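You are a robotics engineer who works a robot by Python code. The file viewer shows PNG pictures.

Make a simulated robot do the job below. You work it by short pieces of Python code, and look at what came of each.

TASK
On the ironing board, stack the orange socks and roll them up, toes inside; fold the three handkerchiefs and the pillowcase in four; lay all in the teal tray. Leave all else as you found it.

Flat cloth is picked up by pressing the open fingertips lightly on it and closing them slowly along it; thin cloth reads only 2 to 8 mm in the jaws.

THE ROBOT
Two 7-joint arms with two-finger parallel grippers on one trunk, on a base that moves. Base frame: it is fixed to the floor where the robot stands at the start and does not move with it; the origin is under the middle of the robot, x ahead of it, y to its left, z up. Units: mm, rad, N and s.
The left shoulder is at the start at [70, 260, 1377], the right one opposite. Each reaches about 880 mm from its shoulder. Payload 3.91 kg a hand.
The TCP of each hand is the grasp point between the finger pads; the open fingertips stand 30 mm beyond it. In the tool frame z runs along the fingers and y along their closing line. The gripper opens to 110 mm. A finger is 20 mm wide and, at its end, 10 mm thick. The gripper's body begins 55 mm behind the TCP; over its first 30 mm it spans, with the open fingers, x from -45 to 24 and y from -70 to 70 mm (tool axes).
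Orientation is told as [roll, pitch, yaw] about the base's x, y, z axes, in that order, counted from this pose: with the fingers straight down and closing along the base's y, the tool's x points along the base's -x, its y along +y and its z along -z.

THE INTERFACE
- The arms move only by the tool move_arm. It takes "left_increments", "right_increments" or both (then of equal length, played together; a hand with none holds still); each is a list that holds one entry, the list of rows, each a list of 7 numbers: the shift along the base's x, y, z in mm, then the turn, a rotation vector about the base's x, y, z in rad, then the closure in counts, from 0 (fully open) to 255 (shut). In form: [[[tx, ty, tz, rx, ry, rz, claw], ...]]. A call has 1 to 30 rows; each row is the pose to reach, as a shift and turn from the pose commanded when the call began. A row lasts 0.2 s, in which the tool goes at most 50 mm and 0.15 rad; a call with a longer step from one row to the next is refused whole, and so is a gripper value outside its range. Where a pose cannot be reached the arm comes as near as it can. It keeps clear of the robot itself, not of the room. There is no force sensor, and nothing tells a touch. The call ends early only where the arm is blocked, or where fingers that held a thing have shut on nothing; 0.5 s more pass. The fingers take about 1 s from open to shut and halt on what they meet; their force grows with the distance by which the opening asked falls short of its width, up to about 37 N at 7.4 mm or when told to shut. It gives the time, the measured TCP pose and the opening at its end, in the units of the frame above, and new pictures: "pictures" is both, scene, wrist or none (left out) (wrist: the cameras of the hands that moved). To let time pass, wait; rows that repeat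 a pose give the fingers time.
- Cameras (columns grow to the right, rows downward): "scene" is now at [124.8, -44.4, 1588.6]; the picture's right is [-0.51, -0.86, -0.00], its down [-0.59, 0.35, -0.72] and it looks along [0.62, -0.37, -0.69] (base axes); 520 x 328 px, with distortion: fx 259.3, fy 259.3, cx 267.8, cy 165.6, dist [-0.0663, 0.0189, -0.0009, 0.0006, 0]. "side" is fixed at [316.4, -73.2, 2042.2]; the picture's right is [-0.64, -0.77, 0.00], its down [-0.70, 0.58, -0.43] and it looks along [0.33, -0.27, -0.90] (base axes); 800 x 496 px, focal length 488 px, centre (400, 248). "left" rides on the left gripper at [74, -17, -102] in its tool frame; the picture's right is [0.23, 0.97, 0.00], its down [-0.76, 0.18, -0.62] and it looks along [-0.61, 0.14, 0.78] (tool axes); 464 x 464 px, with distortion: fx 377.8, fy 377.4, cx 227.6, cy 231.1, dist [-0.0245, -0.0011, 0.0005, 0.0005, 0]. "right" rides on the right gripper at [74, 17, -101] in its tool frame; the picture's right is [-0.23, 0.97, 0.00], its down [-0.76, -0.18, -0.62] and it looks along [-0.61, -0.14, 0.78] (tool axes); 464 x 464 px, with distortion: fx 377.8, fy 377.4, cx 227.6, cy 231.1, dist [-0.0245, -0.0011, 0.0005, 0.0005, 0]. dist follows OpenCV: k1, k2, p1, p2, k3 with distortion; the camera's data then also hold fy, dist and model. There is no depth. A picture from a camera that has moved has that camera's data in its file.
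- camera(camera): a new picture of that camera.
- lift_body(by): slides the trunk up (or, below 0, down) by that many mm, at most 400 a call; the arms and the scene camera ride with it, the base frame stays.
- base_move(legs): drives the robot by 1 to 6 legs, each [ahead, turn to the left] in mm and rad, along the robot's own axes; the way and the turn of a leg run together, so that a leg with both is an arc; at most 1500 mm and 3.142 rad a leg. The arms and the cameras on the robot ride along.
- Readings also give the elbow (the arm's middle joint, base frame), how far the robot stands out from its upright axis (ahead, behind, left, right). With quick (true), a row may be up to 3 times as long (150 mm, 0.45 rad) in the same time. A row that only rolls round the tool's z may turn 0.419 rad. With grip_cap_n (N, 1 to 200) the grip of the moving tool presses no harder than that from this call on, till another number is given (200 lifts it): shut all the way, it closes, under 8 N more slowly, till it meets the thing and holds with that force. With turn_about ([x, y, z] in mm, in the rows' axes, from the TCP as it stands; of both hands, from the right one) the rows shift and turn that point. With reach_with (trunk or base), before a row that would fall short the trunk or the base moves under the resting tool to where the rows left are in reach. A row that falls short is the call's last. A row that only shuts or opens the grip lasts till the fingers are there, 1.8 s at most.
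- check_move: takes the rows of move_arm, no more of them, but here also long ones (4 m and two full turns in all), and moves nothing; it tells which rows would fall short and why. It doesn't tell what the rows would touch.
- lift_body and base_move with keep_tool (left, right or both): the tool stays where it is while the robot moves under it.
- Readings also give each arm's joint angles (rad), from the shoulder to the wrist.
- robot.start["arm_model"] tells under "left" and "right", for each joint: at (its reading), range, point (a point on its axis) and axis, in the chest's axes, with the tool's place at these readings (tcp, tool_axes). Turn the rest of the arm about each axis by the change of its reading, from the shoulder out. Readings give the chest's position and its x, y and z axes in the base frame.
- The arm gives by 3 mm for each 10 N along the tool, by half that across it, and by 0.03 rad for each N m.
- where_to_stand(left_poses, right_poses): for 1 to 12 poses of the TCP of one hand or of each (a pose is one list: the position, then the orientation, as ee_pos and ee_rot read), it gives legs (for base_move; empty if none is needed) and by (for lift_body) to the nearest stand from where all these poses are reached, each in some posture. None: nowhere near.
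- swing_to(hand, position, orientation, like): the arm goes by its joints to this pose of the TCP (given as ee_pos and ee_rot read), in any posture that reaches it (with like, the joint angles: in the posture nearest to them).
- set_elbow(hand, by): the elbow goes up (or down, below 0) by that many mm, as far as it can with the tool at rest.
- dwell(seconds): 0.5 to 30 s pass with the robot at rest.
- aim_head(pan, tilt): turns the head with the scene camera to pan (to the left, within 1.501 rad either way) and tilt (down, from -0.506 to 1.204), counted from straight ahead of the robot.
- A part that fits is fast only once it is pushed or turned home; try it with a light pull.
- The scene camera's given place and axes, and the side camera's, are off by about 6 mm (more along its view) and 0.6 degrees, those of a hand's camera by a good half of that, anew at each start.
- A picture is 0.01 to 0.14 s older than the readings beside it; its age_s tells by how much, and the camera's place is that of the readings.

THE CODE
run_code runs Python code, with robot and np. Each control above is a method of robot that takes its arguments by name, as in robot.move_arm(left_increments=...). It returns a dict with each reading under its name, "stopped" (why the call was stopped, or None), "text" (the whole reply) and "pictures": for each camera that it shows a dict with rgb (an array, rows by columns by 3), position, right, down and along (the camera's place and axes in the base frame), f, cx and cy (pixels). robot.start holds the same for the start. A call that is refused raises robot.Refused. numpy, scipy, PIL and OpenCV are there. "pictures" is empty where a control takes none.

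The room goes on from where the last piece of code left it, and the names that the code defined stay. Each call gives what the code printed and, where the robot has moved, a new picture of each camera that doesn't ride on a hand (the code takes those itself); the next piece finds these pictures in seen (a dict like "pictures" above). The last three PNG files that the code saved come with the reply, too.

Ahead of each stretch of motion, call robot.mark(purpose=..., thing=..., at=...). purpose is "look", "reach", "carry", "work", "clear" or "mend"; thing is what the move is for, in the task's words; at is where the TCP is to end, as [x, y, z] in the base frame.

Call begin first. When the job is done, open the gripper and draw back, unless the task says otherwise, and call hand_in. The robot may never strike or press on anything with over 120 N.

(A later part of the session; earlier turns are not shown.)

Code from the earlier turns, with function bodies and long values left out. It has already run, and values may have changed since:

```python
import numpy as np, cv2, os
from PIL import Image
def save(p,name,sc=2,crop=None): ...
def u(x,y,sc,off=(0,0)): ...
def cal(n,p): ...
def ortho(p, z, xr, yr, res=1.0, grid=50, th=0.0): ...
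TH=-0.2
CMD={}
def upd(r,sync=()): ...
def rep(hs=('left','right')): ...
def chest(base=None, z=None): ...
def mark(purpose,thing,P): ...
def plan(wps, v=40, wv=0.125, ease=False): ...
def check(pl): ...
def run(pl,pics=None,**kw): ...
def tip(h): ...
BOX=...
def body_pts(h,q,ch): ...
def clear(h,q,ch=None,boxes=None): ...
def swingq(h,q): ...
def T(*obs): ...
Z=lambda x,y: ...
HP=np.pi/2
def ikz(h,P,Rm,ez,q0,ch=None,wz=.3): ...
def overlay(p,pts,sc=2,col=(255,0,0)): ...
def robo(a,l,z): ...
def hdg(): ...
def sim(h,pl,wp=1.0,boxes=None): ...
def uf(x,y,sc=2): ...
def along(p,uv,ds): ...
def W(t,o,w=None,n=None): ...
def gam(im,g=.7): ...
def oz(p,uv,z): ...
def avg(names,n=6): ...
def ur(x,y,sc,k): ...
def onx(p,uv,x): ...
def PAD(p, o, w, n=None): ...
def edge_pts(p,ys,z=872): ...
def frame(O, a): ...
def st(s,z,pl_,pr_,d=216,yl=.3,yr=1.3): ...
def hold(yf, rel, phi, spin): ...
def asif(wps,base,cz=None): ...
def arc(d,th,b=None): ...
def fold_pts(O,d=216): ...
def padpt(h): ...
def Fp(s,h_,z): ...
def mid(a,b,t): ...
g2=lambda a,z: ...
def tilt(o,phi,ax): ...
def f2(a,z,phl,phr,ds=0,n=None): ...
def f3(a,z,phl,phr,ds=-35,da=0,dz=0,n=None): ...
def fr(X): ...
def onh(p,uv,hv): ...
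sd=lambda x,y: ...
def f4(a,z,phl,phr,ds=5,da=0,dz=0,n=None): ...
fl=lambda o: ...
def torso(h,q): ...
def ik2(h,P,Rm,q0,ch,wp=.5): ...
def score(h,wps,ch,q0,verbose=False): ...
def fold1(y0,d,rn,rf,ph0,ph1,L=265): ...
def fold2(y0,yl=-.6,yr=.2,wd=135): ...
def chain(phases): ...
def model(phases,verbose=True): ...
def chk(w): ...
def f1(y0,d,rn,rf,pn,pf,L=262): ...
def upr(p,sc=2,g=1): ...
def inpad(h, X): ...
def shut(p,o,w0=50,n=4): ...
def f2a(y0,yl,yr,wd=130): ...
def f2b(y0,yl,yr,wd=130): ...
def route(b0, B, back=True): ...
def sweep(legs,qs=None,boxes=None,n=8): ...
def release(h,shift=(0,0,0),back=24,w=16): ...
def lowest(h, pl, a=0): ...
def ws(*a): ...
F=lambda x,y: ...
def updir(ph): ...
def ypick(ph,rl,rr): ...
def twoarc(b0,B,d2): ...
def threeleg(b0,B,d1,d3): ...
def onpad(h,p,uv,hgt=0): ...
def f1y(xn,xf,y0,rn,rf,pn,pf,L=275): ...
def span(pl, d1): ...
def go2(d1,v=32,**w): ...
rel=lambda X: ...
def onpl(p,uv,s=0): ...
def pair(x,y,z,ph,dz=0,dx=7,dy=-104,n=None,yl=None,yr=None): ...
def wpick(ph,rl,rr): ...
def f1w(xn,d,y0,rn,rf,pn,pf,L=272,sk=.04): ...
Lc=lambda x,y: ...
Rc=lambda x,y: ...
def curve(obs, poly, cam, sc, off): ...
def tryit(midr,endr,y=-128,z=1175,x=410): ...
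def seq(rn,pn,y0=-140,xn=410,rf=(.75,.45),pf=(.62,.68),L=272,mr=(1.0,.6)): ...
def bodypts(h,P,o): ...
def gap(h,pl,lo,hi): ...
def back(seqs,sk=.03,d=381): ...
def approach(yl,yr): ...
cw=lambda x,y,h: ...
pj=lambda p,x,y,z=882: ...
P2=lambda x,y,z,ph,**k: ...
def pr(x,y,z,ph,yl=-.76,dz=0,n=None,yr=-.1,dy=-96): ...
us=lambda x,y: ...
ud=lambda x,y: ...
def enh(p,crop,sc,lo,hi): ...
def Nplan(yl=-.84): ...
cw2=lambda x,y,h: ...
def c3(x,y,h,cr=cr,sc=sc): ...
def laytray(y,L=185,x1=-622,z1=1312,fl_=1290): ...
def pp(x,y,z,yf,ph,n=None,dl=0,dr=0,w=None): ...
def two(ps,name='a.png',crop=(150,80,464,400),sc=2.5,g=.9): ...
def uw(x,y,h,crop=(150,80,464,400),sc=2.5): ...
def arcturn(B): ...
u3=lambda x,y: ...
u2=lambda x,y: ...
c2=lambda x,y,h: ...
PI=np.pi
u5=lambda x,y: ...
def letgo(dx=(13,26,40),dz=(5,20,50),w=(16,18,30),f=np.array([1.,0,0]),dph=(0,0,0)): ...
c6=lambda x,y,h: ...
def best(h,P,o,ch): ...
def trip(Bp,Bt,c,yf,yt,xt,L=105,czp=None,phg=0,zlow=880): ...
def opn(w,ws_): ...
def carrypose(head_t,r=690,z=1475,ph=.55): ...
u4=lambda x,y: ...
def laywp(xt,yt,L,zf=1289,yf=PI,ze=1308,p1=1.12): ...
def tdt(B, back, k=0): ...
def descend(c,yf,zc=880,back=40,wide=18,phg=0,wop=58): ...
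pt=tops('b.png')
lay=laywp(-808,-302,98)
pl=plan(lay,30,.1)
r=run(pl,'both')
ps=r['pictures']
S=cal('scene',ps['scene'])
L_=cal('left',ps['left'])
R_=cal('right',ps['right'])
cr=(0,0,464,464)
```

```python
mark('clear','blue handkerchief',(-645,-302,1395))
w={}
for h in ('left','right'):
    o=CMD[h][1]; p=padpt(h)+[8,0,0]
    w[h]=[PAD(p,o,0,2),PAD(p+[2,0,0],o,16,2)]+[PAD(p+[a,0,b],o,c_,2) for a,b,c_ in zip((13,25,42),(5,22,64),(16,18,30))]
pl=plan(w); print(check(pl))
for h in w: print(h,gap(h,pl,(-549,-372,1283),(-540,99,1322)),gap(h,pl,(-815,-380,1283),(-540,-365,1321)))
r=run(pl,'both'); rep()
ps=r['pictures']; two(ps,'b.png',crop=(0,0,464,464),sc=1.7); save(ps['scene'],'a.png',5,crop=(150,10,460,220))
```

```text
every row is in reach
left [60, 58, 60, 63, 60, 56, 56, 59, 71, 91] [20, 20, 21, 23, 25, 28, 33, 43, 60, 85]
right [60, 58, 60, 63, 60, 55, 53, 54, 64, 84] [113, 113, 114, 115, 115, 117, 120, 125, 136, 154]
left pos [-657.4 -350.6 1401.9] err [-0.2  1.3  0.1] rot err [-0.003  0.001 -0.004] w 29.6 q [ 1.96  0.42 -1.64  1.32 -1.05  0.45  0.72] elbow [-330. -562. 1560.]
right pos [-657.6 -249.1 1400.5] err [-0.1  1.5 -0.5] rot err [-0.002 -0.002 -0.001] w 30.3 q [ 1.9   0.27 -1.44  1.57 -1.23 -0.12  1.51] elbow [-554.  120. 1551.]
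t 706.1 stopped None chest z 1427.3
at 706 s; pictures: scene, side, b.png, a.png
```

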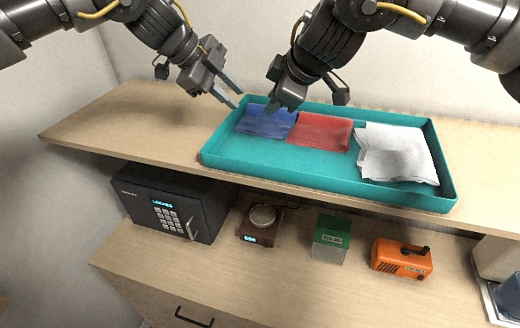

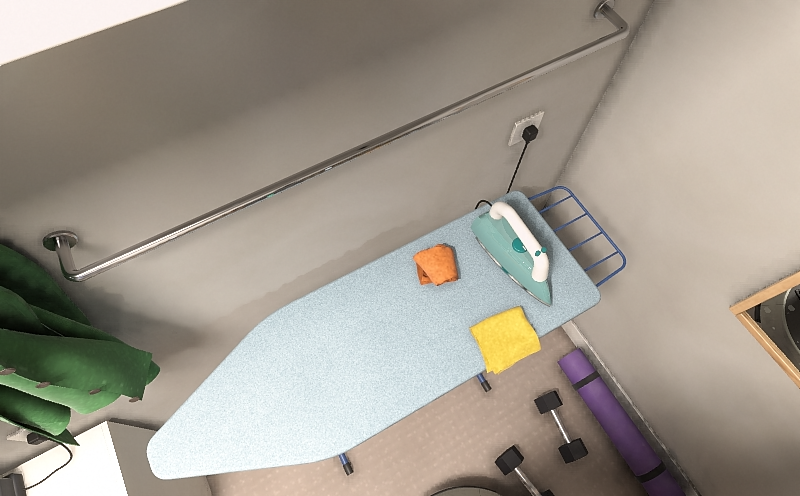

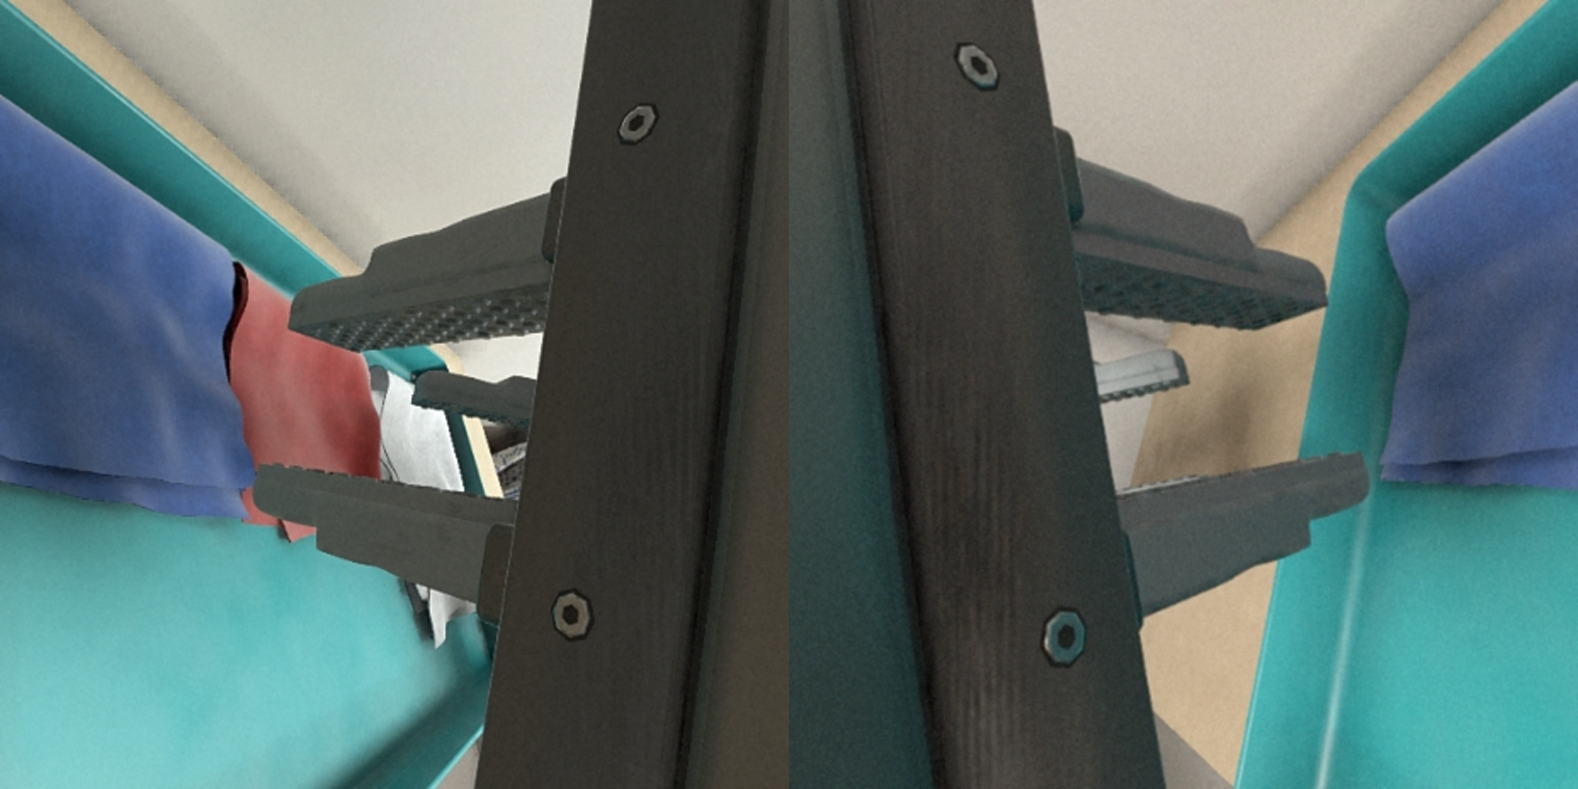

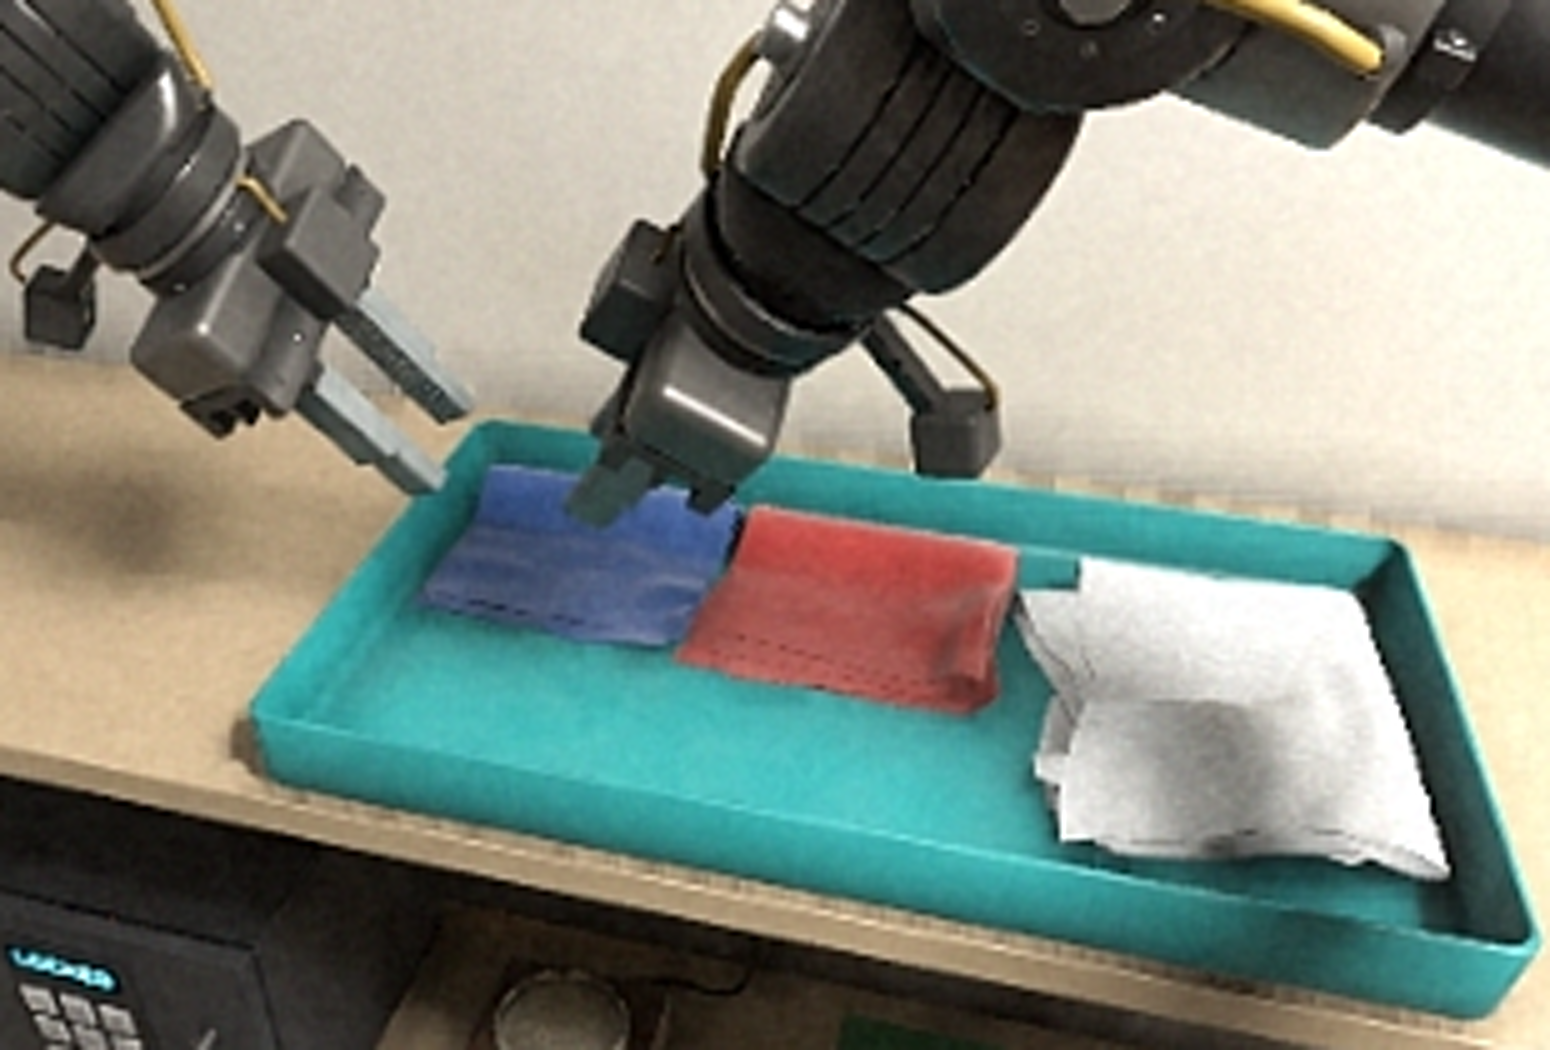

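```python
pa=avg(('scene','side'),4); S=cal('scene',pa['scene'])
a=ortho(S,1290,(-850,-500),(-420,140),.5,50,TH)
b=ortho(cal('side',pa['side']),882,(380,600),(-560,-240),.2857,50,TH)
Image.fromarray(a).save('a.png'); Image.fromarray(b).save('b.png')
GP={'l':(0,40),'r':(0,-40),'yl':-.55,'yr':.5,'sl':HP}
c=np.array([432,-380.]); yf=0
for Bp in ((-54,-74,-.3),(-54,-74,-.5),(-50,-160,-.3)):
    Bx=np.array(Bp[:2]); hf=np.array([np.cos(Bp[2]),np.sin(Bp[2])]); f=np.array([1.,0])
    dn=ws(pp(*(Bx+660*hf),1255,Bp[2],.6),pp(*((Bx+640*hf+c+60*f)/2),1100,Bp[2]/2,.15),pp(*(c-10*f),992,yf,0),pp(*(c-45*f),935,yf,0),pp(*(c-45*f),872,yf,0),pp(*c,872,yf,0))
    print(Bp,chk(chain([(Bp,1427,dn)])))
    model([(Bp,1427,dn)])
```

```text
(-54, -74, -0.3) left hand would fall short: row 4, 5, 6 (row 4: the arm would meet the robot's body; short by 67.0 mm and 0.0 rad; the last pose is in reach with the trunk moved by -150.0 mm; with reach_with the robot looks for a place from which the rows are in reach)
left
  base [-54.  -74.   -0.3]
     [ 588. -231. 1255.] [ 1.51  0.56 -1.57  1.89 -0.58 -0.62  0.67] m 0.62 elb [ 463.  222. 1408.] board 341 coat 149
     [ 531. -282. 1100.] [ 0.78  0.27 -1.65  1.65  0.89 -0.7  -0.87] m 0.44 elb [ 361.  146. 1162.] board 159 iron 181
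     [ 422. -340.  992.] [ 0.37 -0.16 -1.54  1.03  1.17 -0.22 -1.1 ] m 0.24 elb [ 190.   29. 1083.] board 71 iron 134
     [ 387. -340.  935.] [ 0.37 -0.31 -1.93  0.54  1.29 -0.39 -0.67] m -0.06 elb [ 161.  -16. 1095.] board 43 iron 153
     [ 387. -340.  872.] [ 0.37 -0.39 -2.56  0.14  1.   -0.83  0.03] m -2.26 elb [ 139.  -29. 1098.] board 37 iron 159
     [ 432. -340.  872.] [ 0.42 -0.39 -2.56  0.07  0.87 -0.79  0.18] m -2.44 elb [ 154.  -33. 1103.] board -4 iron 137
right
  base [-54.  -74.   -0.3]
     [ 565. -307. 1255.] [ 1.51  0.54 -1.54  1.9  -0.66 -0.68  0.72] m 0.5 elb [ 212. -603. 1408.] board 341 rail 201
     [ 519. -361. 1100.] [ 0.76  0.7  -1.43  1.74  0.37 -0.26 -0.57] m 0.59 elb [  78. -617. 1206.] board 160 iron 73
     [ 422. -420.  992.] [ 0.49  0.76 -1.42  1.43  0.56  0.38 -0.64] m 0.76 elb [   1. -614. 1170.] board 71 iron 69
     [ 387. -420.  935.] [ 0.36  0.69 -1.36  1.26  0.61  0.53 -0.66] m 0.64 elb [ -18. -586. 1140.] board 43 iron 100
     [ 387. -420.  872.] [ 0.31  0.51 -1.24  0.89  0.58  0.77 -0.65] m 0.38 elb [  -2. -528. 1101.] board 37 iron 100
     [ 432. -420.  872.] [ 0.38  0.41 -1.2   0.72  0.5   0.83 -0.65] m 0.26 elb [  38. -505. 1099.] board -7 iron 61
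(-54, -74, -0.5) left hand would fall short: row 4, 5, 6 (row 4: the arm would meet the robot's body; short by 17.0 mm and 0.0 rad; the last pose is in reach with the trunk moved by -50.0 mm; with reach_with the robot looks for a place from which the rows are in reach)
left
  base [-54.  -74.   -0.5]
     [ 544. -355. 1255.] [ 1.51  0.56 -1.57  1.89 -0.58 -0.62  0.67] m 0.62 elb [ 511.  114. 1408.] board 341 coat 193
     [ 510. -342. 1100.] [ 0.72  0.36 -1.58  1.72  0.97 -0.7  -0.96] m 0.42 elb [ 394.   97. 1153.] board 159 iron 124
     [ 422. -340.  992.] [ 0.27 -0.03 -1.34  1.23  1.23 -0.17 -1.25] m 0.24 elb [ 207.   34. 1065.] board 71 iron 134
     [ 387. -340.  935.] [ 0.31 -0.14 -1.63  0.81  1.39 -0.26 -0.91] m 0.07 elb [ 189.   -6. 1074.] board 43 iron 153
     [ 387. -340.  872.] [ 0.16 -0.39 -0.7   0.43  0.95  0.65 -1.11] m -0.39 elb [ 124.  -60. 1093.] board 37 iron 153
     [ 432. -340.  872.] [ 0.27 -0.39 -0.62  0.3   0.9   0.69 -1.08] m -0.14 elb [ 158.  -77. 1104.] board -7 iron 129
right
  base [-54.  -74.   -0.5]
     [ 506. -426. 1255.] [ 1.51  0.54 -1.54  1.9  -0.66 -0.68  0.72] m 0.5 elb [ 101. -645. 1408.] board 341 iron 198
     [ 490. -419. 1100.] [ 0.85  0.58 -1.49  1.64  0.32 -0.22 -0.53] m 0.65 elb [  16. -615. 1208.] board 164 iron 51
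     [ 422. -420.  992.] [ 0.64  0.56 -1.49  1.27  0.41  0.45 -0.64] m 0.65 elb [ -21. -586. 1158.] board 71 iron 69
     [ 387. -420.  935.] [ 0.52  0.51 -1.44  1.12  0.44  0.6  -0.69] m 0.54 elb [ -39. -559. 1130.] board 43 iron 100
     [ 387. -420.  872.] [ 0.46  0.31 -1.31  0.69  0.38  0.87 -0.73] m 0.24 elb [ -10. -495. 1100.] board 37 iron 100
     [ 432. -420.  872.] [ 0.54  0.15 -1.16  0.39  0.14  1.02 -0.9 ] m 0.03 elb [  50. -460. 1110.] board -7 iron 61
(-50, -160, -0.3) left hand would fall short: row 5, 6 (row 5: the arm would meet the robot's body; short by 21.0 mm and 0.0 rad; the last pose is in reach with the trunk moved by -50.0 mm; with reach_with the robot looks for a place from which the rows are in reach)
left
  base [ -50.  -160.    -0.3]
     [ 592. -317. 1255.] [ 1.51  0.56 -1.57  1.89 -0.58 -0.62  0.67] m 0.62 elb [ 467.  136. 1408.] board 341 rail 175
     [ 533. -325. 1100.] [ 0.97  0.35 -1.99  1.74  1.11 -0.78 -0.75] m 0.35 elb [ 405.   78. 1210.] board 159 iron 139
     [ 422. -340.  992.] [ 0.31  0.08 -1.56  1.37  1.23 -0.22 -1.21] m 0.23 elb [ 206.   33. 1066.] board 71 iron 134
     [ 387. -340.  935.] [ 0.12 -0.01 -1.35  1.16  1.09  0.07 -1.19] m -0.14 elb [ 134.   19. 1053.] board 43 iron 153
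     [ 387. -340.  872.] [ 0.06 -0.18 -1.06  0.77  0.93  0.43 -1.11] m -0.44 elb [ 103.  -32. 1061.] board 37 iron 153
     [ 432. -340.  872.] [ 0.2  -0.19 -1.19  0.58  1.02  0.33 -0.89] m -0.07 elb [ 143.  -52. 1070.] board -7 iron 129
right
  base [ -50.  -160.    -0.3]
     [ 569. -393. 1255.] [ 1.51  0.54 -1.54  1.9  -0.66 -0.68  0.72] m 0.5 elb [ 216. -689. 1408.] board 341 side 160
     [ 521. -404. 1100.] [ 0.82  0.63 -1.57  1.77  0.49 -0.36 -0.59] m 0.74 elb [ 109. -688. 1207.] board 160 iron 53
     [ 422. -420.  992.] [ 0.51  0.67 -1.56  1.54  0.65  0.2  -0.75] m 0.81 elb [  26. -676. 1152.] board 71 iron 69
     [ 387. -420.  935.] [ 0.37  0.61 -1.48  1.38  0.67  0.36 -0.77] m 0.72 elb [  -3. -649. 1123.] board 43 iron 100
     [ 387. -420.  872.] [ 0.29  0.46 -1.36  1.04  0.65  0.59 -0.74] m 0.48 elb [   1. -594. 1090.] board 37 iron 100
     [ 432. -420.  872.] [ 0.35  0.37 -1.31  0.9   0.57  0.63 -0.72] m 0.38 elb [  34. -573. 1089.] board -7 iron 61
at 706 s; pictures: scene, side, a.png, b.png
```

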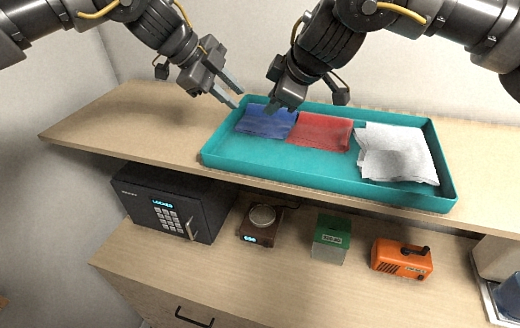

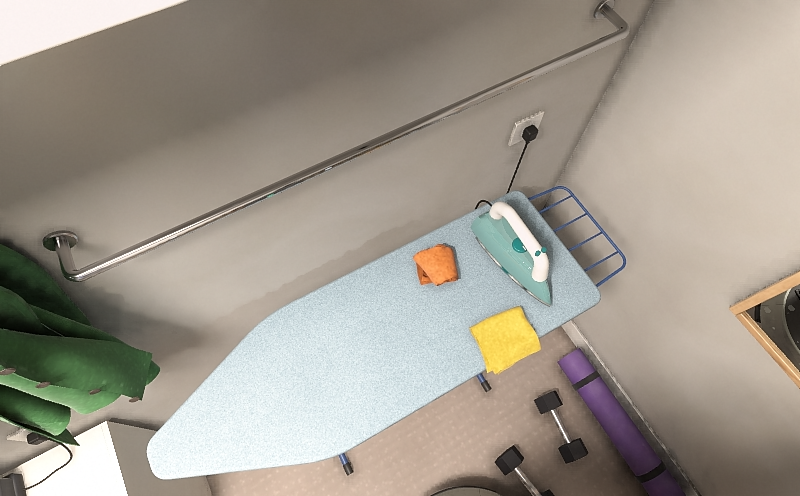

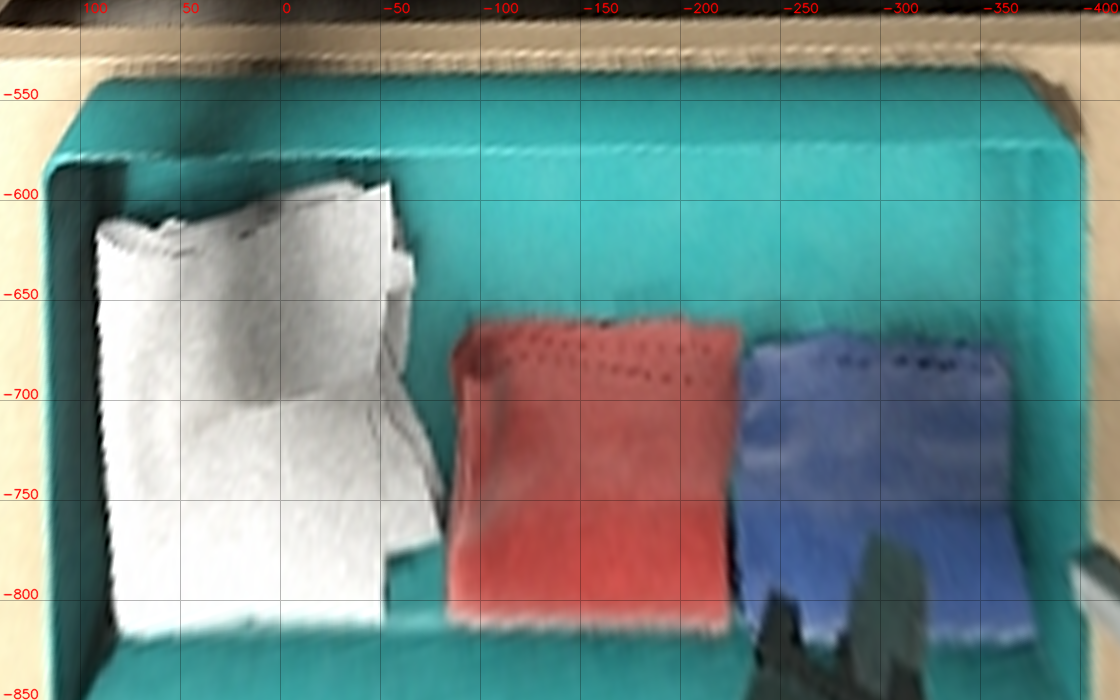

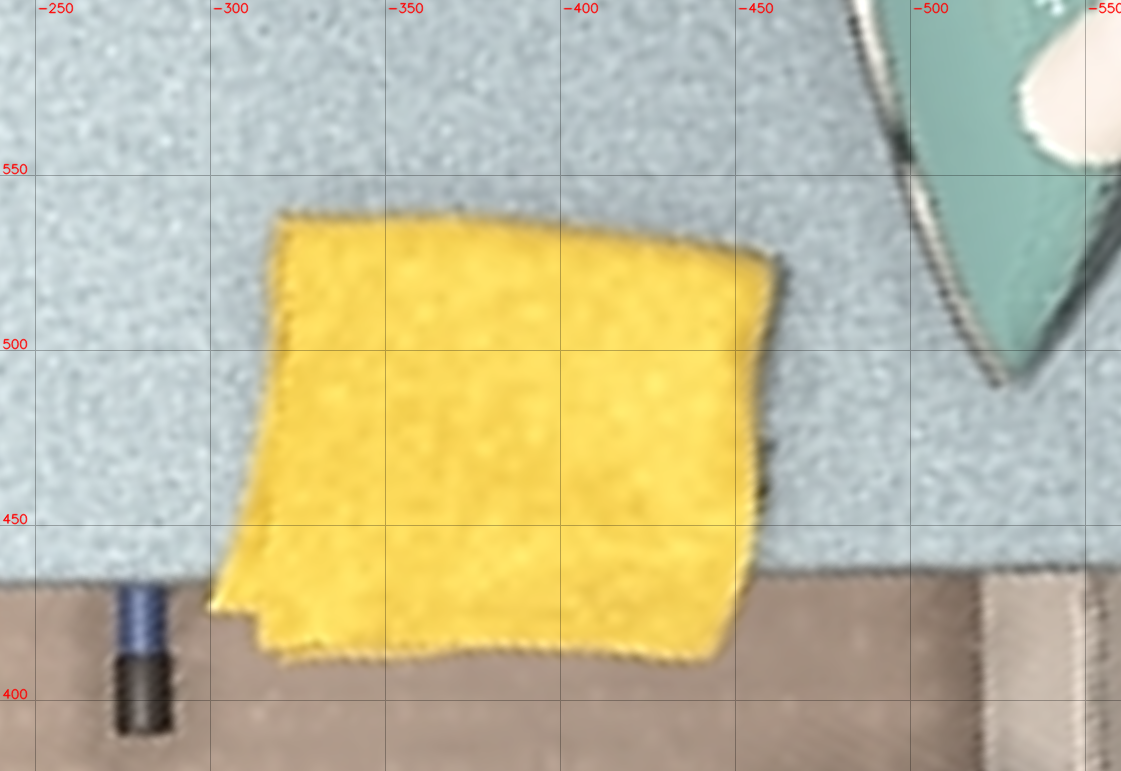

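```python
def dnw(Bp,c,yf=0,back=33,zc=883):
    Bx=np.array(Bp[:2]); hf=np.array([np.cos(Bp[2]),np.sin(Bp[2])]); f=np.array([np.cos(yf),np.sin(yf)])
    return ws(pp(*(Bx+660*hf),1255,Bp[2],.6),pp(*((Bx+640*hf+c+60*f)/2),1100,(Bp[2]+yf)/2,.15),pp(*(c-10*f),992,yf,0),pp(*(c-back*f),935,yf,0),pp(*(c-back*f),zc,yf,0),pp(*c,882,yf,0))
c=np.array([431,-380.])
for yl,yr in ((-.55,.5),(-.62,.44)):
  GP={'l':(0,40),'r':(0,-40),'yl':yl,'yr':yr,'sl':HP}
  for Bp in ((-54,-74,-.5),(-54,-74,-.65),(-54,-74,-.8),(-54,-140,-.35),(-54,-140,-.5),(-54,-140,-.65)):
    t=chk(chain([(Bp,1427,dnw(Bp,c))])); print(yl,Bp,t[:170])
```

```text
-0.55 (-54, -74, -0.5) left hand would fall short: row 4, 5, 6 (row 4: the arm would meet the robot's body; short by 13.0 mm and 0.0 rad; the last pose is in reach with the trunk moved by -100.
-0.55 (-54, -74, -0.65) left hand would fall short: row 5, 6 (row 5: the arm would meet the robot's body; short by 26.0 mm and 0.0 rad; the last pose is in reach with the trunk moved by -50.0 mm
-0.55 (-54, -74, -0.8) right hand would fall short: row 5, 6 (row 5: the arm is stretched; short by 21.0 mm and 0.0 rad; the last pose is in reach with the trunk moved by -150.0 mm; with reach_
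-0.55 (-54, -140, -0.35) left hand would fall short: row 5, 6 (row 5: the arm would meet the robot's body; short by 18.0 mm and 0.0 rad; the last pose is in reach with the trunk moved by -50.0 mm
-0.55 (-54, -140, -0.5) every row is in reach
-0.55 (-54, -140, -0.65) every row is in reach
-0.62 (-54, -74, -0.5) left hand would fall short: row 5, 6 (row 5: the arm would meet the robot's body; short by 37.0 mm and 0.0 rad; the last pose is in reach with the trunk moved by -50.0 mm
-0.62 (-54, -74, -0.65) right hand would fall short: row 6 (row 6: the arm is stretched; short by 6.0 mm and 0.0 rad; the last pose is in reach with the trunk moved by -100.0 mm; with reach_with
-0.62 (-54, -74, -0.8) right hand would fall short: row 5, 6 (row 5: the arm is stretched; short by 10.0 mm and 0.0 rad; the last pose is in reach with the trunk moved by -150.0 mm; with reach_
-0.62 (-54, -140, -0.35) every row is in reach
-0.62 (-54, -140, -0.5) every row is in reach
-0.62 (-54, -140, -0.65) every row is in reach
at 706 s; pictures: scene, side
```

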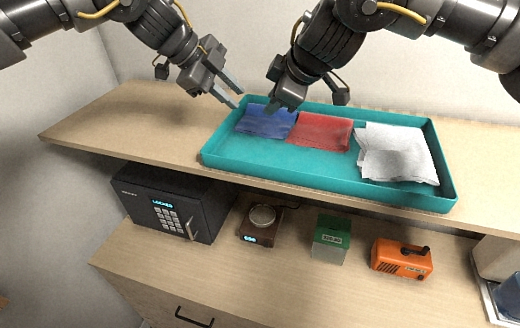

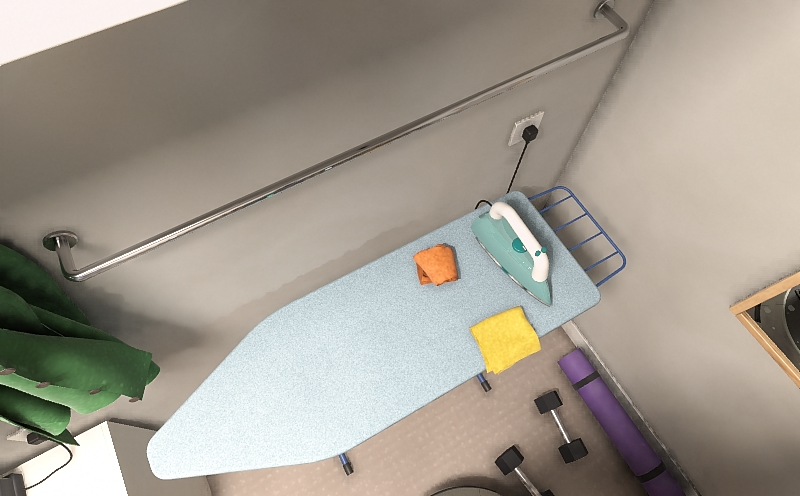

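```python
GP={'l':(0,40),'r':(0,-40),'yl':-.56,'yr':.5,'sl':HP}
for Bp in ((-56,-135,-.5),(-56,-135,-.58)):
    dn=dnw(Bp,c); Bt=(Bp[0],Bp[1],-2.95)
    hf=np.array([np.cos(Bp[2]),np.sin(Bp[2])]); Bx=np.array(Bp[:2]); f=np.array([1.,0])
    up=ws(pp(*(c+12*f),960,0,.05),pp(*(c+60*f),1080,0,.1),pp(*((Bx+660*hf)*.6+.4*(c+70*f)),1280,Bp[2]/2,.25),pp(*(Bx+660*hf),1475,Bp[2]+(PI-Bt[2]%(2*PI)),.55))
    lay=laywp(-690,-287,98)
    ph=[(Bp,1427,dn),(Bp,1427,up),(Bt,1427,lay)]
    print(Bp,chk(chain(ph))); model(ph)
for h in ('left','right'):
    pl={h:[(x[0],x[1],3) for x in lay[h]]}
    print('end wall',gap(h,pl,(-815,-380,1283),(-540,-365,1322)),'near rim',gap(h,pl,(-549,-372,1283),(-540,99,1322)))
legs=tdt((-56,-135,-.55),False,1); print(legs); sweep(legs,n=16)
```

```text
[ 542. -416. 1255.] [ 1.5   0.57 -1.55  1.89 -0.57 -0.61  0.65] m 0.63 elb [ 509.   55. 1404.] board 341 iron 201
     [ 508. -372. 1100.] [ 0.65  0.44 -1.51  1.81  0.93 -0.66 -1.  ] m 0.44 elb [ 385.   72. 1145.] board 159 iron 95
     [ 421. -340.  992.] [ 0.2   0.13 -1.34  1.45  1.23 -0.15 -1.3 ] m 0.23 elb [ 212.   38. 1057.] board 72 iron 134
     [ 398. -340.  935.] [ 0.05  0.01 -1.11  1.23  1.06  0.12 -1.26] m -0.1 elb [ 147.   24. 1049.] board 33 iron 146
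     [ 398. -340.  883.] [ 0.12 -0.08 -1.2   0.81  1.17  0.19 -0.96] m -0.15 elb [ 151.  -21. 1057.] board 26 iron 146
     [ 431. -340.  882.] [ 0.2  -0.07 -1.27  0.74  1.18  0.11 -0.85] m 0.13 elb [ 177.  -28. 1061.] board -6 iron 130
  base [ -56.  -135.    -0.5]
     [ 443. -340.  960.] [ 0.18  0.12 -1.22  1.34  1.1  -0.11 -1.21] m 0.36 elb [ 205.   36. 1055.] board 39 iron 125
     [ 491. -340. 1080.] [ 0.21  0.18 -1.02  1.8   0.97 -0.41 -1.51] m 0.49 elb [ 233.   50. 1062.] board 136 iron 119
     [ 524. -384. 1280.] [ 0.57  0.21 -0.72  2.13  0.3  -1.19 -1.17] m 0.27 elb [ 351.    5. 1123.] board 196 iron 228
     [ 549. -421. 1475.] [ 1.63  0.46 -0.93  1.65 -1.17 -0.26  0.57] m 0.16 elb [ 506.   22. 1465.] board 515 rail 190
  base [ -56.   -135.     -2.95]
     [-676. -327. 1432.] [ 1.67  0.63 -1.16  1.83 -0.99 -0.2   0.67] m 0.48 elb [-350. -662. 1471.] board 685 side 187
     [-677. -327. 1383.] [ 1.67  0.65 -1.29  1.83 -0.9  -0.17  0.69] m 0.56 elb [-348. -665. 1466.] board 685 side 184
     [-645. -327. 1347.] [ 1.73  0.66 -1.42  1.87 -0.93 -0.07  0.85] m 0.54 elb [-342. -668. 1483.] board 685 side 181
     [-614. -327. 1324.] [ 1.81  0.66 -1.53  1.87 -0.95  0.09  0.99] m 0.52 elb [-339. -665. 1505.] board 685 side 184
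     [-588. -327. 1308.] [ 1.84  0.67 -1.59  1.93 -0.93  0.13  1.07] m 0.53 elb [-333. -670. 1510.] board 685 side 180
right
  base [ -56.  -135.    -0.5]
     [ 504. -487. 1255.] [ 1.51  0.54 -1.54  1.9  -0.66 -0.68  0.72] m 0.5 elb [  99. -706. 1408.] board 341 side 143
     [ 488. -450. 1100.] [ 0.87  0.54 -1.56  1.67  0.39 -0.29 -0.54] m 0.63 elb [  29. -667. 1206.] board 165 iron 34
     [ 421. -420.  992.] [ 0.64  0.5  -1.56  1.36  0.47  0.31 -0.7 ] m 0.7 elb [ -12. -630. 1148.] board 72 iron 70
     [ 398. -420.  935.] [ 0.52  0.44 -1.5   1.17  0.47  0.48 -0.73] m 0.57 elb [ -27. -599. 1119.] board 33 iron 90
     [ 398. -420.  883.] [ 0.45  0.3  -1.4   0.86  0.44  0.69 -0.75] m 0.36 elb [ -13. -549. 1096.] board 26 iron 90
     [ 431. -420.  882.] [ 0.49  0.2  -1.34  0.69  0.37  0.76 -0.77] m 0.24 elb [  20. -526. 1098.] board -6 iron 62
  base [ -56.  -135.    -0.5]
     [ 443. -420.  960.] [ 0.56  0.41 -1.36  1.2   0.26  0.4  -0.78] m 0.6 elb [  -6. -599. 1126.] board 39 iron 51
     [ 491. -420. 1080.] [ 0.74  0.48 -1.29  1.5   0.07  0.08 -0.67] m 0.81 elb [  21. -643. 1174.] board 137 iron 37
     [ 504. -462. 1280.] [ 1.07  0.58 -1.13  1.93 -0.34 -0.58 -0.14] m 0.58 elb [  54. -700. 1278.] board 350 side 150
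     [ 498. -482. 1475.] [ 2.07  0.38 -1.53  1.84 -1.17 -0.48  1.36] m 0.3 elb [ 107. -648. 1600.] board 560 side 202
  base [ -56.   -135.     -2.95]
     [-676. -247. 1432.] [ 2.14  0.29 -1.73  1.93 -1.07 -0.51  1.56] m 0.4 elb [-498.  124. 1624.] board 756 side 653
     [-677. -247. 1383.] [ 2.08  0.29 -1.78  1.93 -1.01 -0.51  1.57] m 0.46 elb [-511.  122. 1602.] board 756 side 653
     [-645. -247. 1347.] [ 2.07  0.28 -1.79  1.97 -1.01 -0.39  1.68] m 0.46 elb [-512.  120. 1599.] board 756 side 653
     [-614. -247. 1324.] [ 2.06  0.29 -1.77  1.97 -0.99 -0.22  1.76] m 0.48 elb [-514.  122. 1595.] board 756 side 653
     [-588. -247. 1308.] [ 2.05  0.29 -1.77  2.01 -0.98 -0.19  1.84] m 0.48 elb [-516.  120. 1592.] board 756 side 653
(-56, -135, -0.58) every row is in reach
left
  base [ -56.   -135.     -0.58]
     [ 518. -463. 1255.] [ 1.5   0.57 -1.55  1.89 -0.57 -0.61  0.65] m 0.63 elb [ 522.    9. 1404.] board 341 rail 189
     [ 497. -395. 1100.] [ 0.61  0.47 -1.46  1.85  0.96 -0.65 -1.05] m 0.43 elb [ 394.   53. 1140.] board 159 iron 75
     [ 421. -340.  992.] [ 0.11  0.16 -1.2   1.51  1.2  -0.09 -1.36] m 0.16 elb [ 206.   40. 1052.] board 72 iron 134
     [ 398. -340.  935.] [-0.02  0.03 -0.98  1.3   1.03  0.17 -1.31] m -0.19 elb [ 144.   26. 1048.] board 33 iron 146
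     [ 398. -340.  883.] [ 0.05 -0.05 -1.05  0.93  1.13  0.25 -1.05] m -0.15 elb [ 150.  -14. 1052.] board 26 iron 146
     [ 431. -340.  882.] [ 0.1  -0.03 -1.02  0.9   1.09  0.24 -1.01] m 0.08 elb [ 170.  -16. 1053.] board -6 iron 130
  base [ -56.   -135.     -0.58]
     [ 443. -340.  960.] [ 0.05  0.11 -0.99  1.43  0.99 -0.01 -1.32] m 0.22 elb [ 183.   39. 1049.] board 39 iron 125
     [ 491. -340. 1080.] [ 0.1   0.17 -0.86  1.87  0.91 -0.37 -1.58] m 0.55 elb [ 215.   46. 1054.] board 137 iron 119
     [ 509. -412. 1280.] [ 0.54  0.19 -0.72  2.16  0.46 -1.2  -1.34] m 0.26 elb [ 351.  -28. 1116.] board 190 iron 219
     [ 524. -468. 1475.] [ 1.16 -0.39  0.03  1.69  0.84 -2.   -2.43] m -0.9 elb [ 346. -259. 1317.] board 386 rail 200
  base [ -56.   -135.     -2.95]
     [-676. -327. 1432.] [ 1.02 -0.39  0.06  1.84  0.73 -2.   -2.39] m -2.68 elb [-412. -324. 1271.] board 685 side 424
     [-677. -327. 1383.] [ 0.94 -0.39  0.06  1.83  0.71 -2.   -2.39] m -2.45 elb [-399. -322. 1247.] board 685 side 422
     [-645. -327. 1347.] [ 0.84 -0.39  0.03  1.87  0.57 -2.   -2.19] m -5.56 elb [-379. -317. 1216.] board 685 side 437
     [-614. -327. 1324.] [ 0.77 -0.39  0.    1.87  0.47 -2.   -2.02] m -9.37 elb [-363. -313. 1197.] board 685 side 446
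     [-588. -327. 1308.] [ 0.68 -0.39 -0.03  1.94  0.43 -2.   -1.95] m -11.27 elb [-342. -308. 1174.] board 685 side 446
right
  base [ -56.   -135.     -0.58]
     [ 474. -530. 1255.] [ 1.51  0.54 -1.54  1.9  -0.66 -0.68  0.72] m 0.5 elb [  53. -717. 1408.] board 341 side 133
     [ 474. -471. 1100.] [ 0.88  0.49 -1.57  1.64  0.36 -0.28 -0.53] m 0.64 elb [   2. -665. 1205.] board 169 iron 35
     [ 421. -420.  992.] [ 0.67  0.41 -1.58  1.28  0.41  0.35 -0.69] m 0.65 elb [ -21. -616. 1146.] board 72 iron 70
     [ 398. -420.  935.] [ 0.56  0.36 -1.51  1.1   0.41  0.52 -0.74] m 0.52 elb [ -34. -584. 1118.] board 33 iron 90
     [ 398. -420.  883.] [ 0.49  0.21 -1.41  0.76  0.37  0.74 -0.78] m 0.29 elb [ -15. -532. 1098.] board 26 iron 90
     [ 431. -420.  882.] [ 0.53  0.09 -1.32  0.56  0.25  0.84 -0.84] m 0.14 elb [  23. -504. 1104.] board -6 iron 62
  base [ -56.   -135.     -0.58]
     [ 443. -420.  960.] [ 0.59  0.32 -1.34  1.12  0.16  0.44 -0.82] m 0.54 elb [ -13. -581. 1124.] board 39 iron 51
     [ 491. -420. 1080.] [ 0.76  0.38 -1.28  1.42 -0.01  0.12 -0.69] m 0.75 elb [  12. -625. 1170.] board 137 iron 37
     [ 487. -488. 1280.] [ 1.06  0.53 -1.11  1.9  -0.36 -0.56 -0.16] m 0.61 elb [  22. -698. 1274.] board 352 side 151
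     [ 468. -525. 1475.] [ 2.06  0.38 -1.52  1.84 -1.17 -0.48  1.36] m 0.3 elb [  66. -659. 1600.] board 560 side 190
  base [ -56.   -135.     -2.95]
     [-676. -247. 1432.] [ 2.12  0.29 -1.7   1.92 -1.09 -0.52  1.55] m 0.37 elb [-502.  124. 1618.] board 756 side 653
     [-677. -247. 1383.] [ 2.07  0.29 -1.77  1.93 -1.02 -0.52  1.56] m 0.45 elb [-512.  123. 1600.] board 756 side 653
     [-645. -247. 1347.] [ 2.07  0.29 -1.78  1.97 -1.01 -0.39  1.68] m 0.46 elb [-513.  120. 1599.] board 756 side 653
     [-614. -247. 1324.] [ 2.06  0.29 -1.77  1.97 -0.99 -0.22  1.76] m 0.47 elb [-514.  122. 1595.] board 756 side 653
     [-588. -247. 1308.] [ 2.05  0.29 -1.77  2.01 -0.98 -0.19  1.84] m 0.48 elb [-516.  120. 1592.] board 756 side 653
end wall [84, 43, 25, 27, 29] near rim [94, 57, 29, 31, 33]
end wall [158, 135, 129, 133, 134] near rim [93, 56, 25, 27, 19]
[[0, 0.2050064049049185], [74.02770537860036, 2.0929935950950807]]
end [ -56.   -135.     -0.55] {'shelf': (74, 'right'), 'tray': (36, 'right'), 'dehum': (416, 'right'), 'bwall': (205, 'right'), 'board': (477, 'right'), 'iron': (329, 'right'), 'rail': (142, 'left'), 'wall': (230, 'left'), 'coat': (320, 'left'), 'side': (90, 'left'), 'plug': (419, 'left')}
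at 706 s; pictures: scene, side
```

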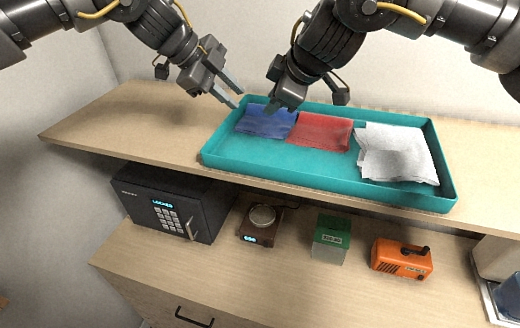

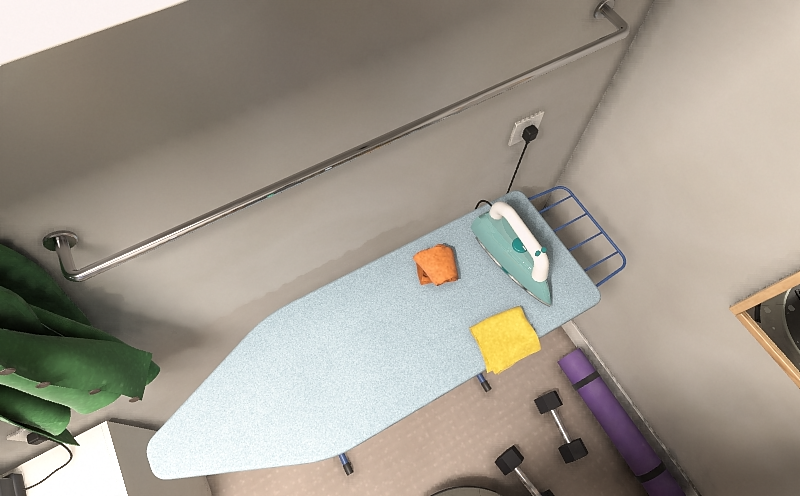

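```python
legs=tdt((-56,-134,-.5),False,1); print(legs); sweep(legs,n=16)
mark('reach','yellow handkerchief',(400,-380,883))
r=robot.base_move(legs=legs); upd(r,('left','right')); print(r['stopped'],chest()[0].round(1),round(hdg(),3)); rep()
pa=avg(('scene','side'),4); S=cal('scene',pa['scene'])
save(pa['scene'],'a.png',3)
Image.fromarray(np.hstack([ortho(cal(n,pa[n]),882,(380,600),(-560,-260),.4,50,TH) for n in ('scene','side')])).save('b.png')
print(tip('left').round(),tip('right').round())
```

```text
[[0, 0.15415318631977204], [74.25798424023658, 2.193846813680228]]
end [ -56.  -134.    -0.5] {'shelf': (74, 'right'), 'tray': (36, 'right'), 'dehum': (416, 'right'), 'bwall': (204, 'right'), 'board': (477, 'right'), 'iron': (331, 'left'), 'rail': (135, 'left'), 'wall': (223, 'left'), 'coat': (297, 'left'), 'side': (91, 'left'), 'plug': (419, 'left')}
stopped in leg 2: the robot was blocked; the commanded pose is now the measured one [ -71.8 -112.  1427.3] -1.397
left pos [ 130.8 -742.8 1402.2] err [0. 0. 0.] rot err [0. 0. 0.] w 29.6 q [ 1.95  0.42 -1.64  1.32 -1.05  0.45  0.72] elbow [ 378. -443. 1559.]
right pos [  30.  -731.7 1401.2] err [0. 0. 0.] rot err [0. 0. 0.] w 30.3 q [ 1.9   0.27 -1.44  1.57 -1.23 -0.12  1.5 ] elbow [-326. -586. 1550.]
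t 718.9 stopped stopped in leg 2: the robot was blocked; the commanded pose is now the measured one chest z 1427.3
[ 115. -753. 1379.] [  45. -745. 1378.]
at 719 s; pictures: scene, side, a.png, b.png
```

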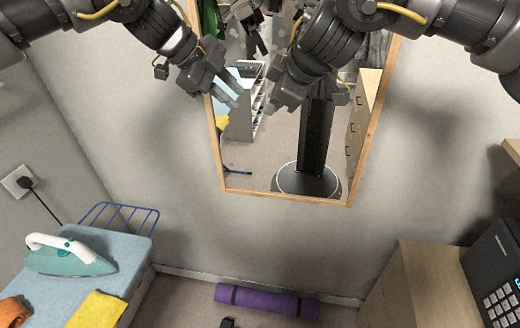

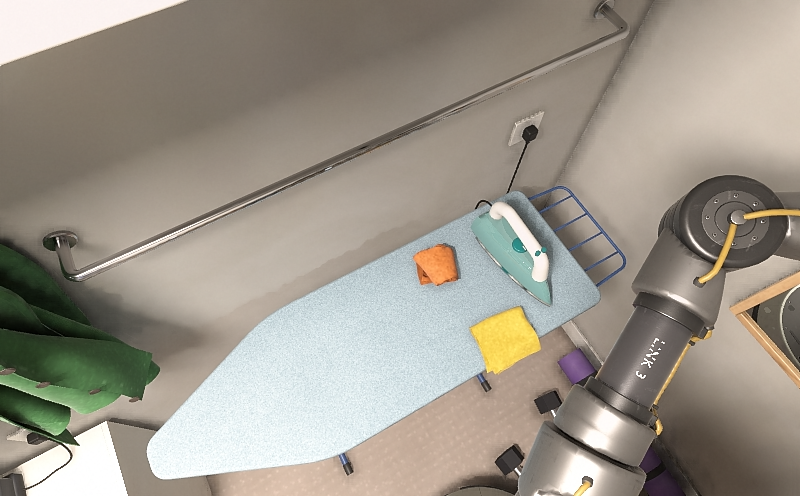

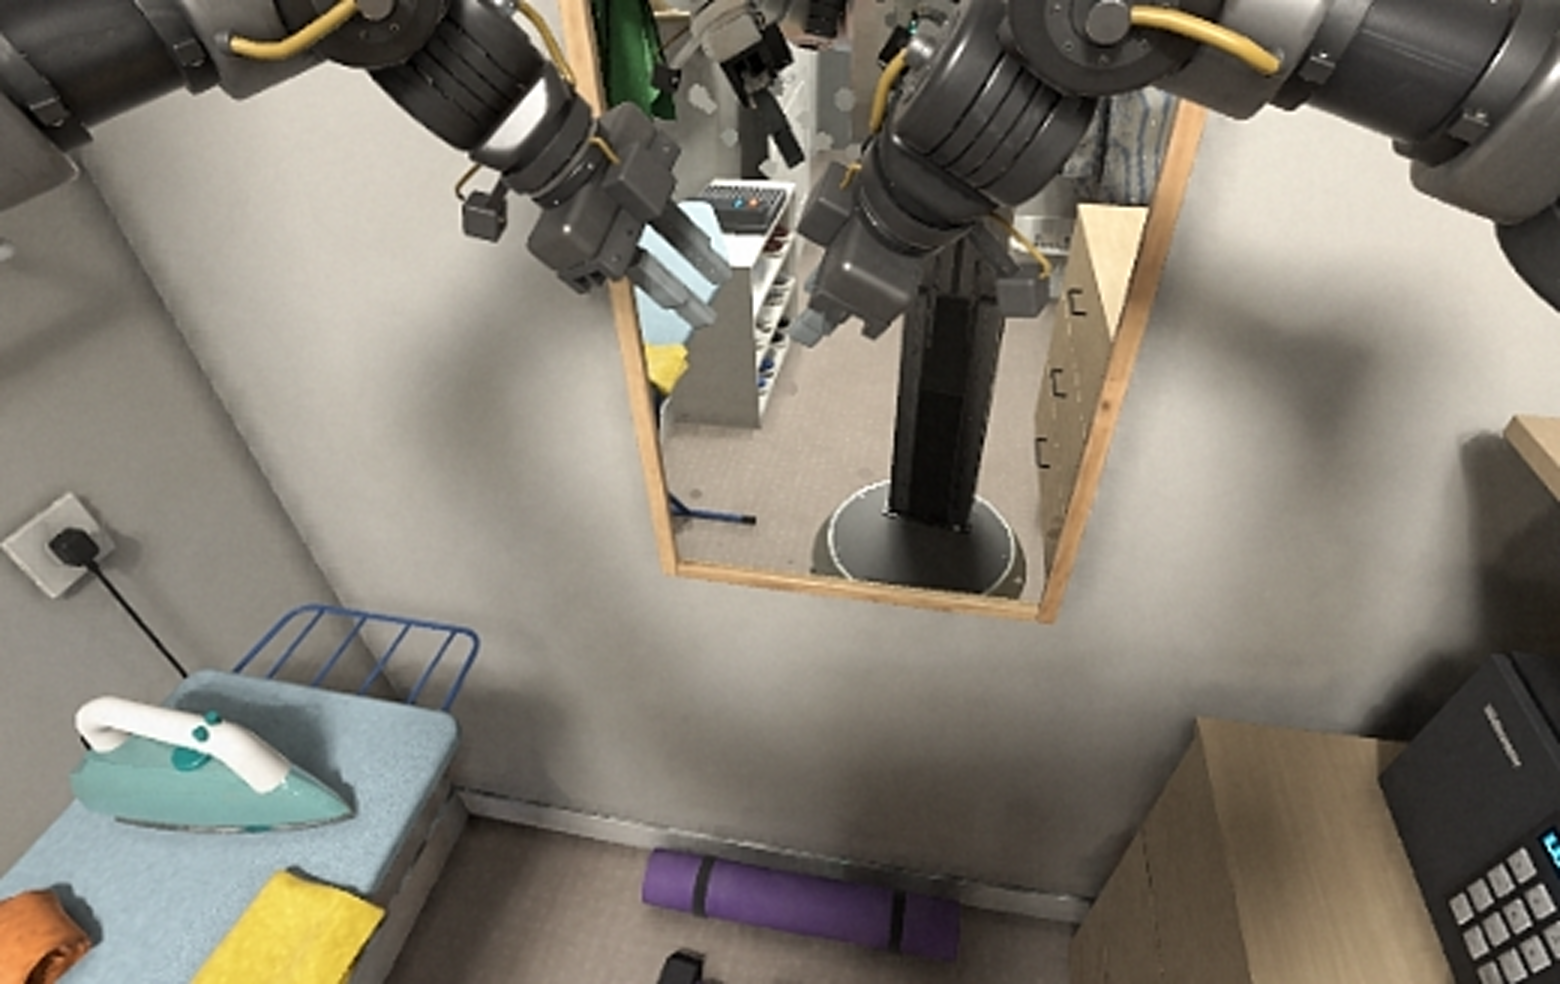

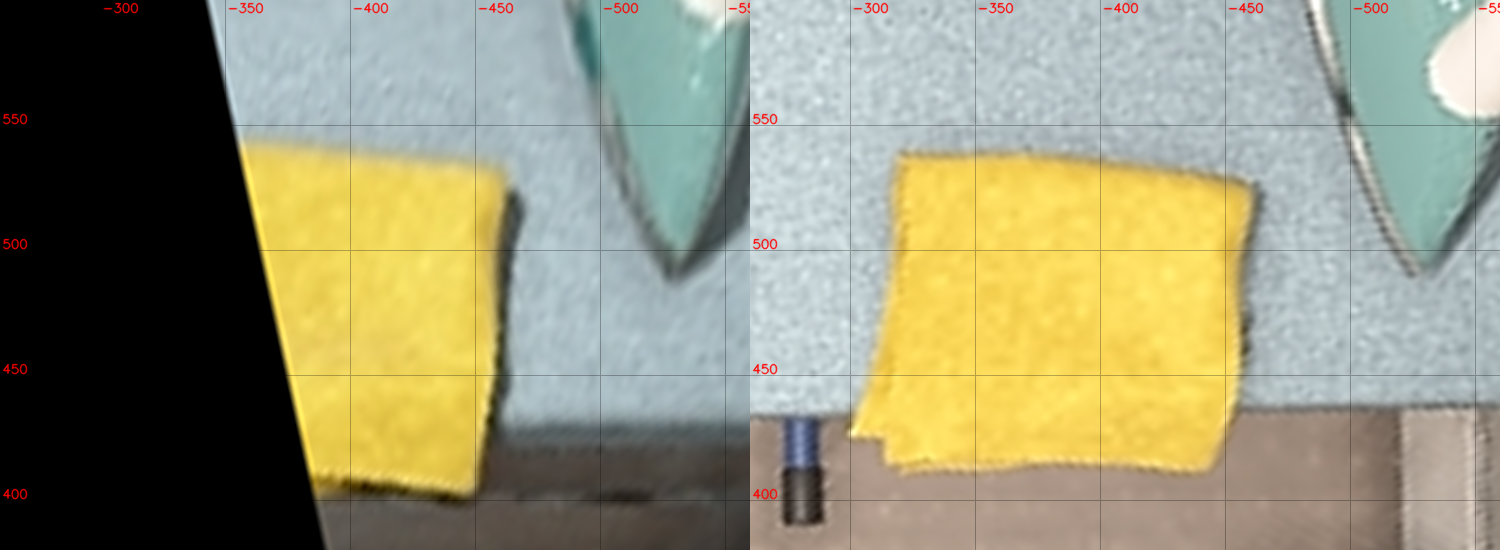

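```python
print(r['text'])
a=pt['side']['rgb'][340:496,400:700]; b=pa['side']['rgb'][340:496,400:700]
save(np.vstack([a,b]),'a.png',4)
pw=avg(('left','right'),3); save(np.hstack([gam(pw['left']['rgb'],.8),gam(pw['right']['rgb'],.8)]),'b.png',1.7)
Sd=cal('side',pt['side'])
for uv in ((496,461),(515,445),(524,458),(505,476),(535,400),(553,390),(563,449),(587,455),(570,463),(545,490)):
    print(uv,oz(Sd,uv,0).round(),oz(Sd,uv,70).round())
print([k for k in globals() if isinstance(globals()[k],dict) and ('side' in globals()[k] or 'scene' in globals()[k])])
```

```text
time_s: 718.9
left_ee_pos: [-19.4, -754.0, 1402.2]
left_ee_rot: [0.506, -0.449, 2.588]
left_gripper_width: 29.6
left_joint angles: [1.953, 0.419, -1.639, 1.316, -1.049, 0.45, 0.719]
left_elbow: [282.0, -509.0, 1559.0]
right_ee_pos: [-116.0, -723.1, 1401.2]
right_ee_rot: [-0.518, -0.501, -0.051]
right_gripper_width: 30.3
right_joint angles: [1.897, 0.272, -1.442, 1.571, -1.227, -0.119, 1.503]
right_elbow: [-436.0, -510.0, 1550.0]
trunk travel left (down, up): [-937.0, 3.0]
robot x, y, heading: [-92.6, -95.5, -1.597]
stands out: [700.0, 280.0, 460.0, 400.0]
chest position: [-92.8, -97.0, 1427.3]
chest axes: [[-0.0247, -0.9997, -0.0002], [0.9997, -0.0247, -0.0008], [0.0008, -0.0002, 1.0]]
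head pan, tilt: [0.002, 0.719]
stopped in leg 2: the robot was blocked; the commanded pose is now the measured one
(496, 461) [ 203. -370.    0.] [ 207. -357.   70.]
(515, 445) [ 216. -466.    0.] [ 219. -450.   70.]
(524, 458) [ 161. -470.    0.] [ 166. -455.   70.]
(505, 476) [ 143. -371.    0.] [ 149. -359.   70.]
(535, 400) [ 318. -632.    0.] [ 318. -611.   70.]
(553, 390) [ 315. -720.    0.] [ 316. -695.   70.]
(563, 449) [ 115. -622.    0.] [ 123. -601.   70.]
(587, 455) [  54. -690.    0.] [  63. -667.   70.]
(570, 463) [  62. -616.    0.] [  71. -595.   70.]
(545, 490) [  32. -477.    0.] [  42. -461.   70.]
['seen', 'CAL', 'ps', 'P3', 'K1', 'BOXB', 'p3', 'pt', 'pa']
at 719 s; pictures: a.png, b.png
```

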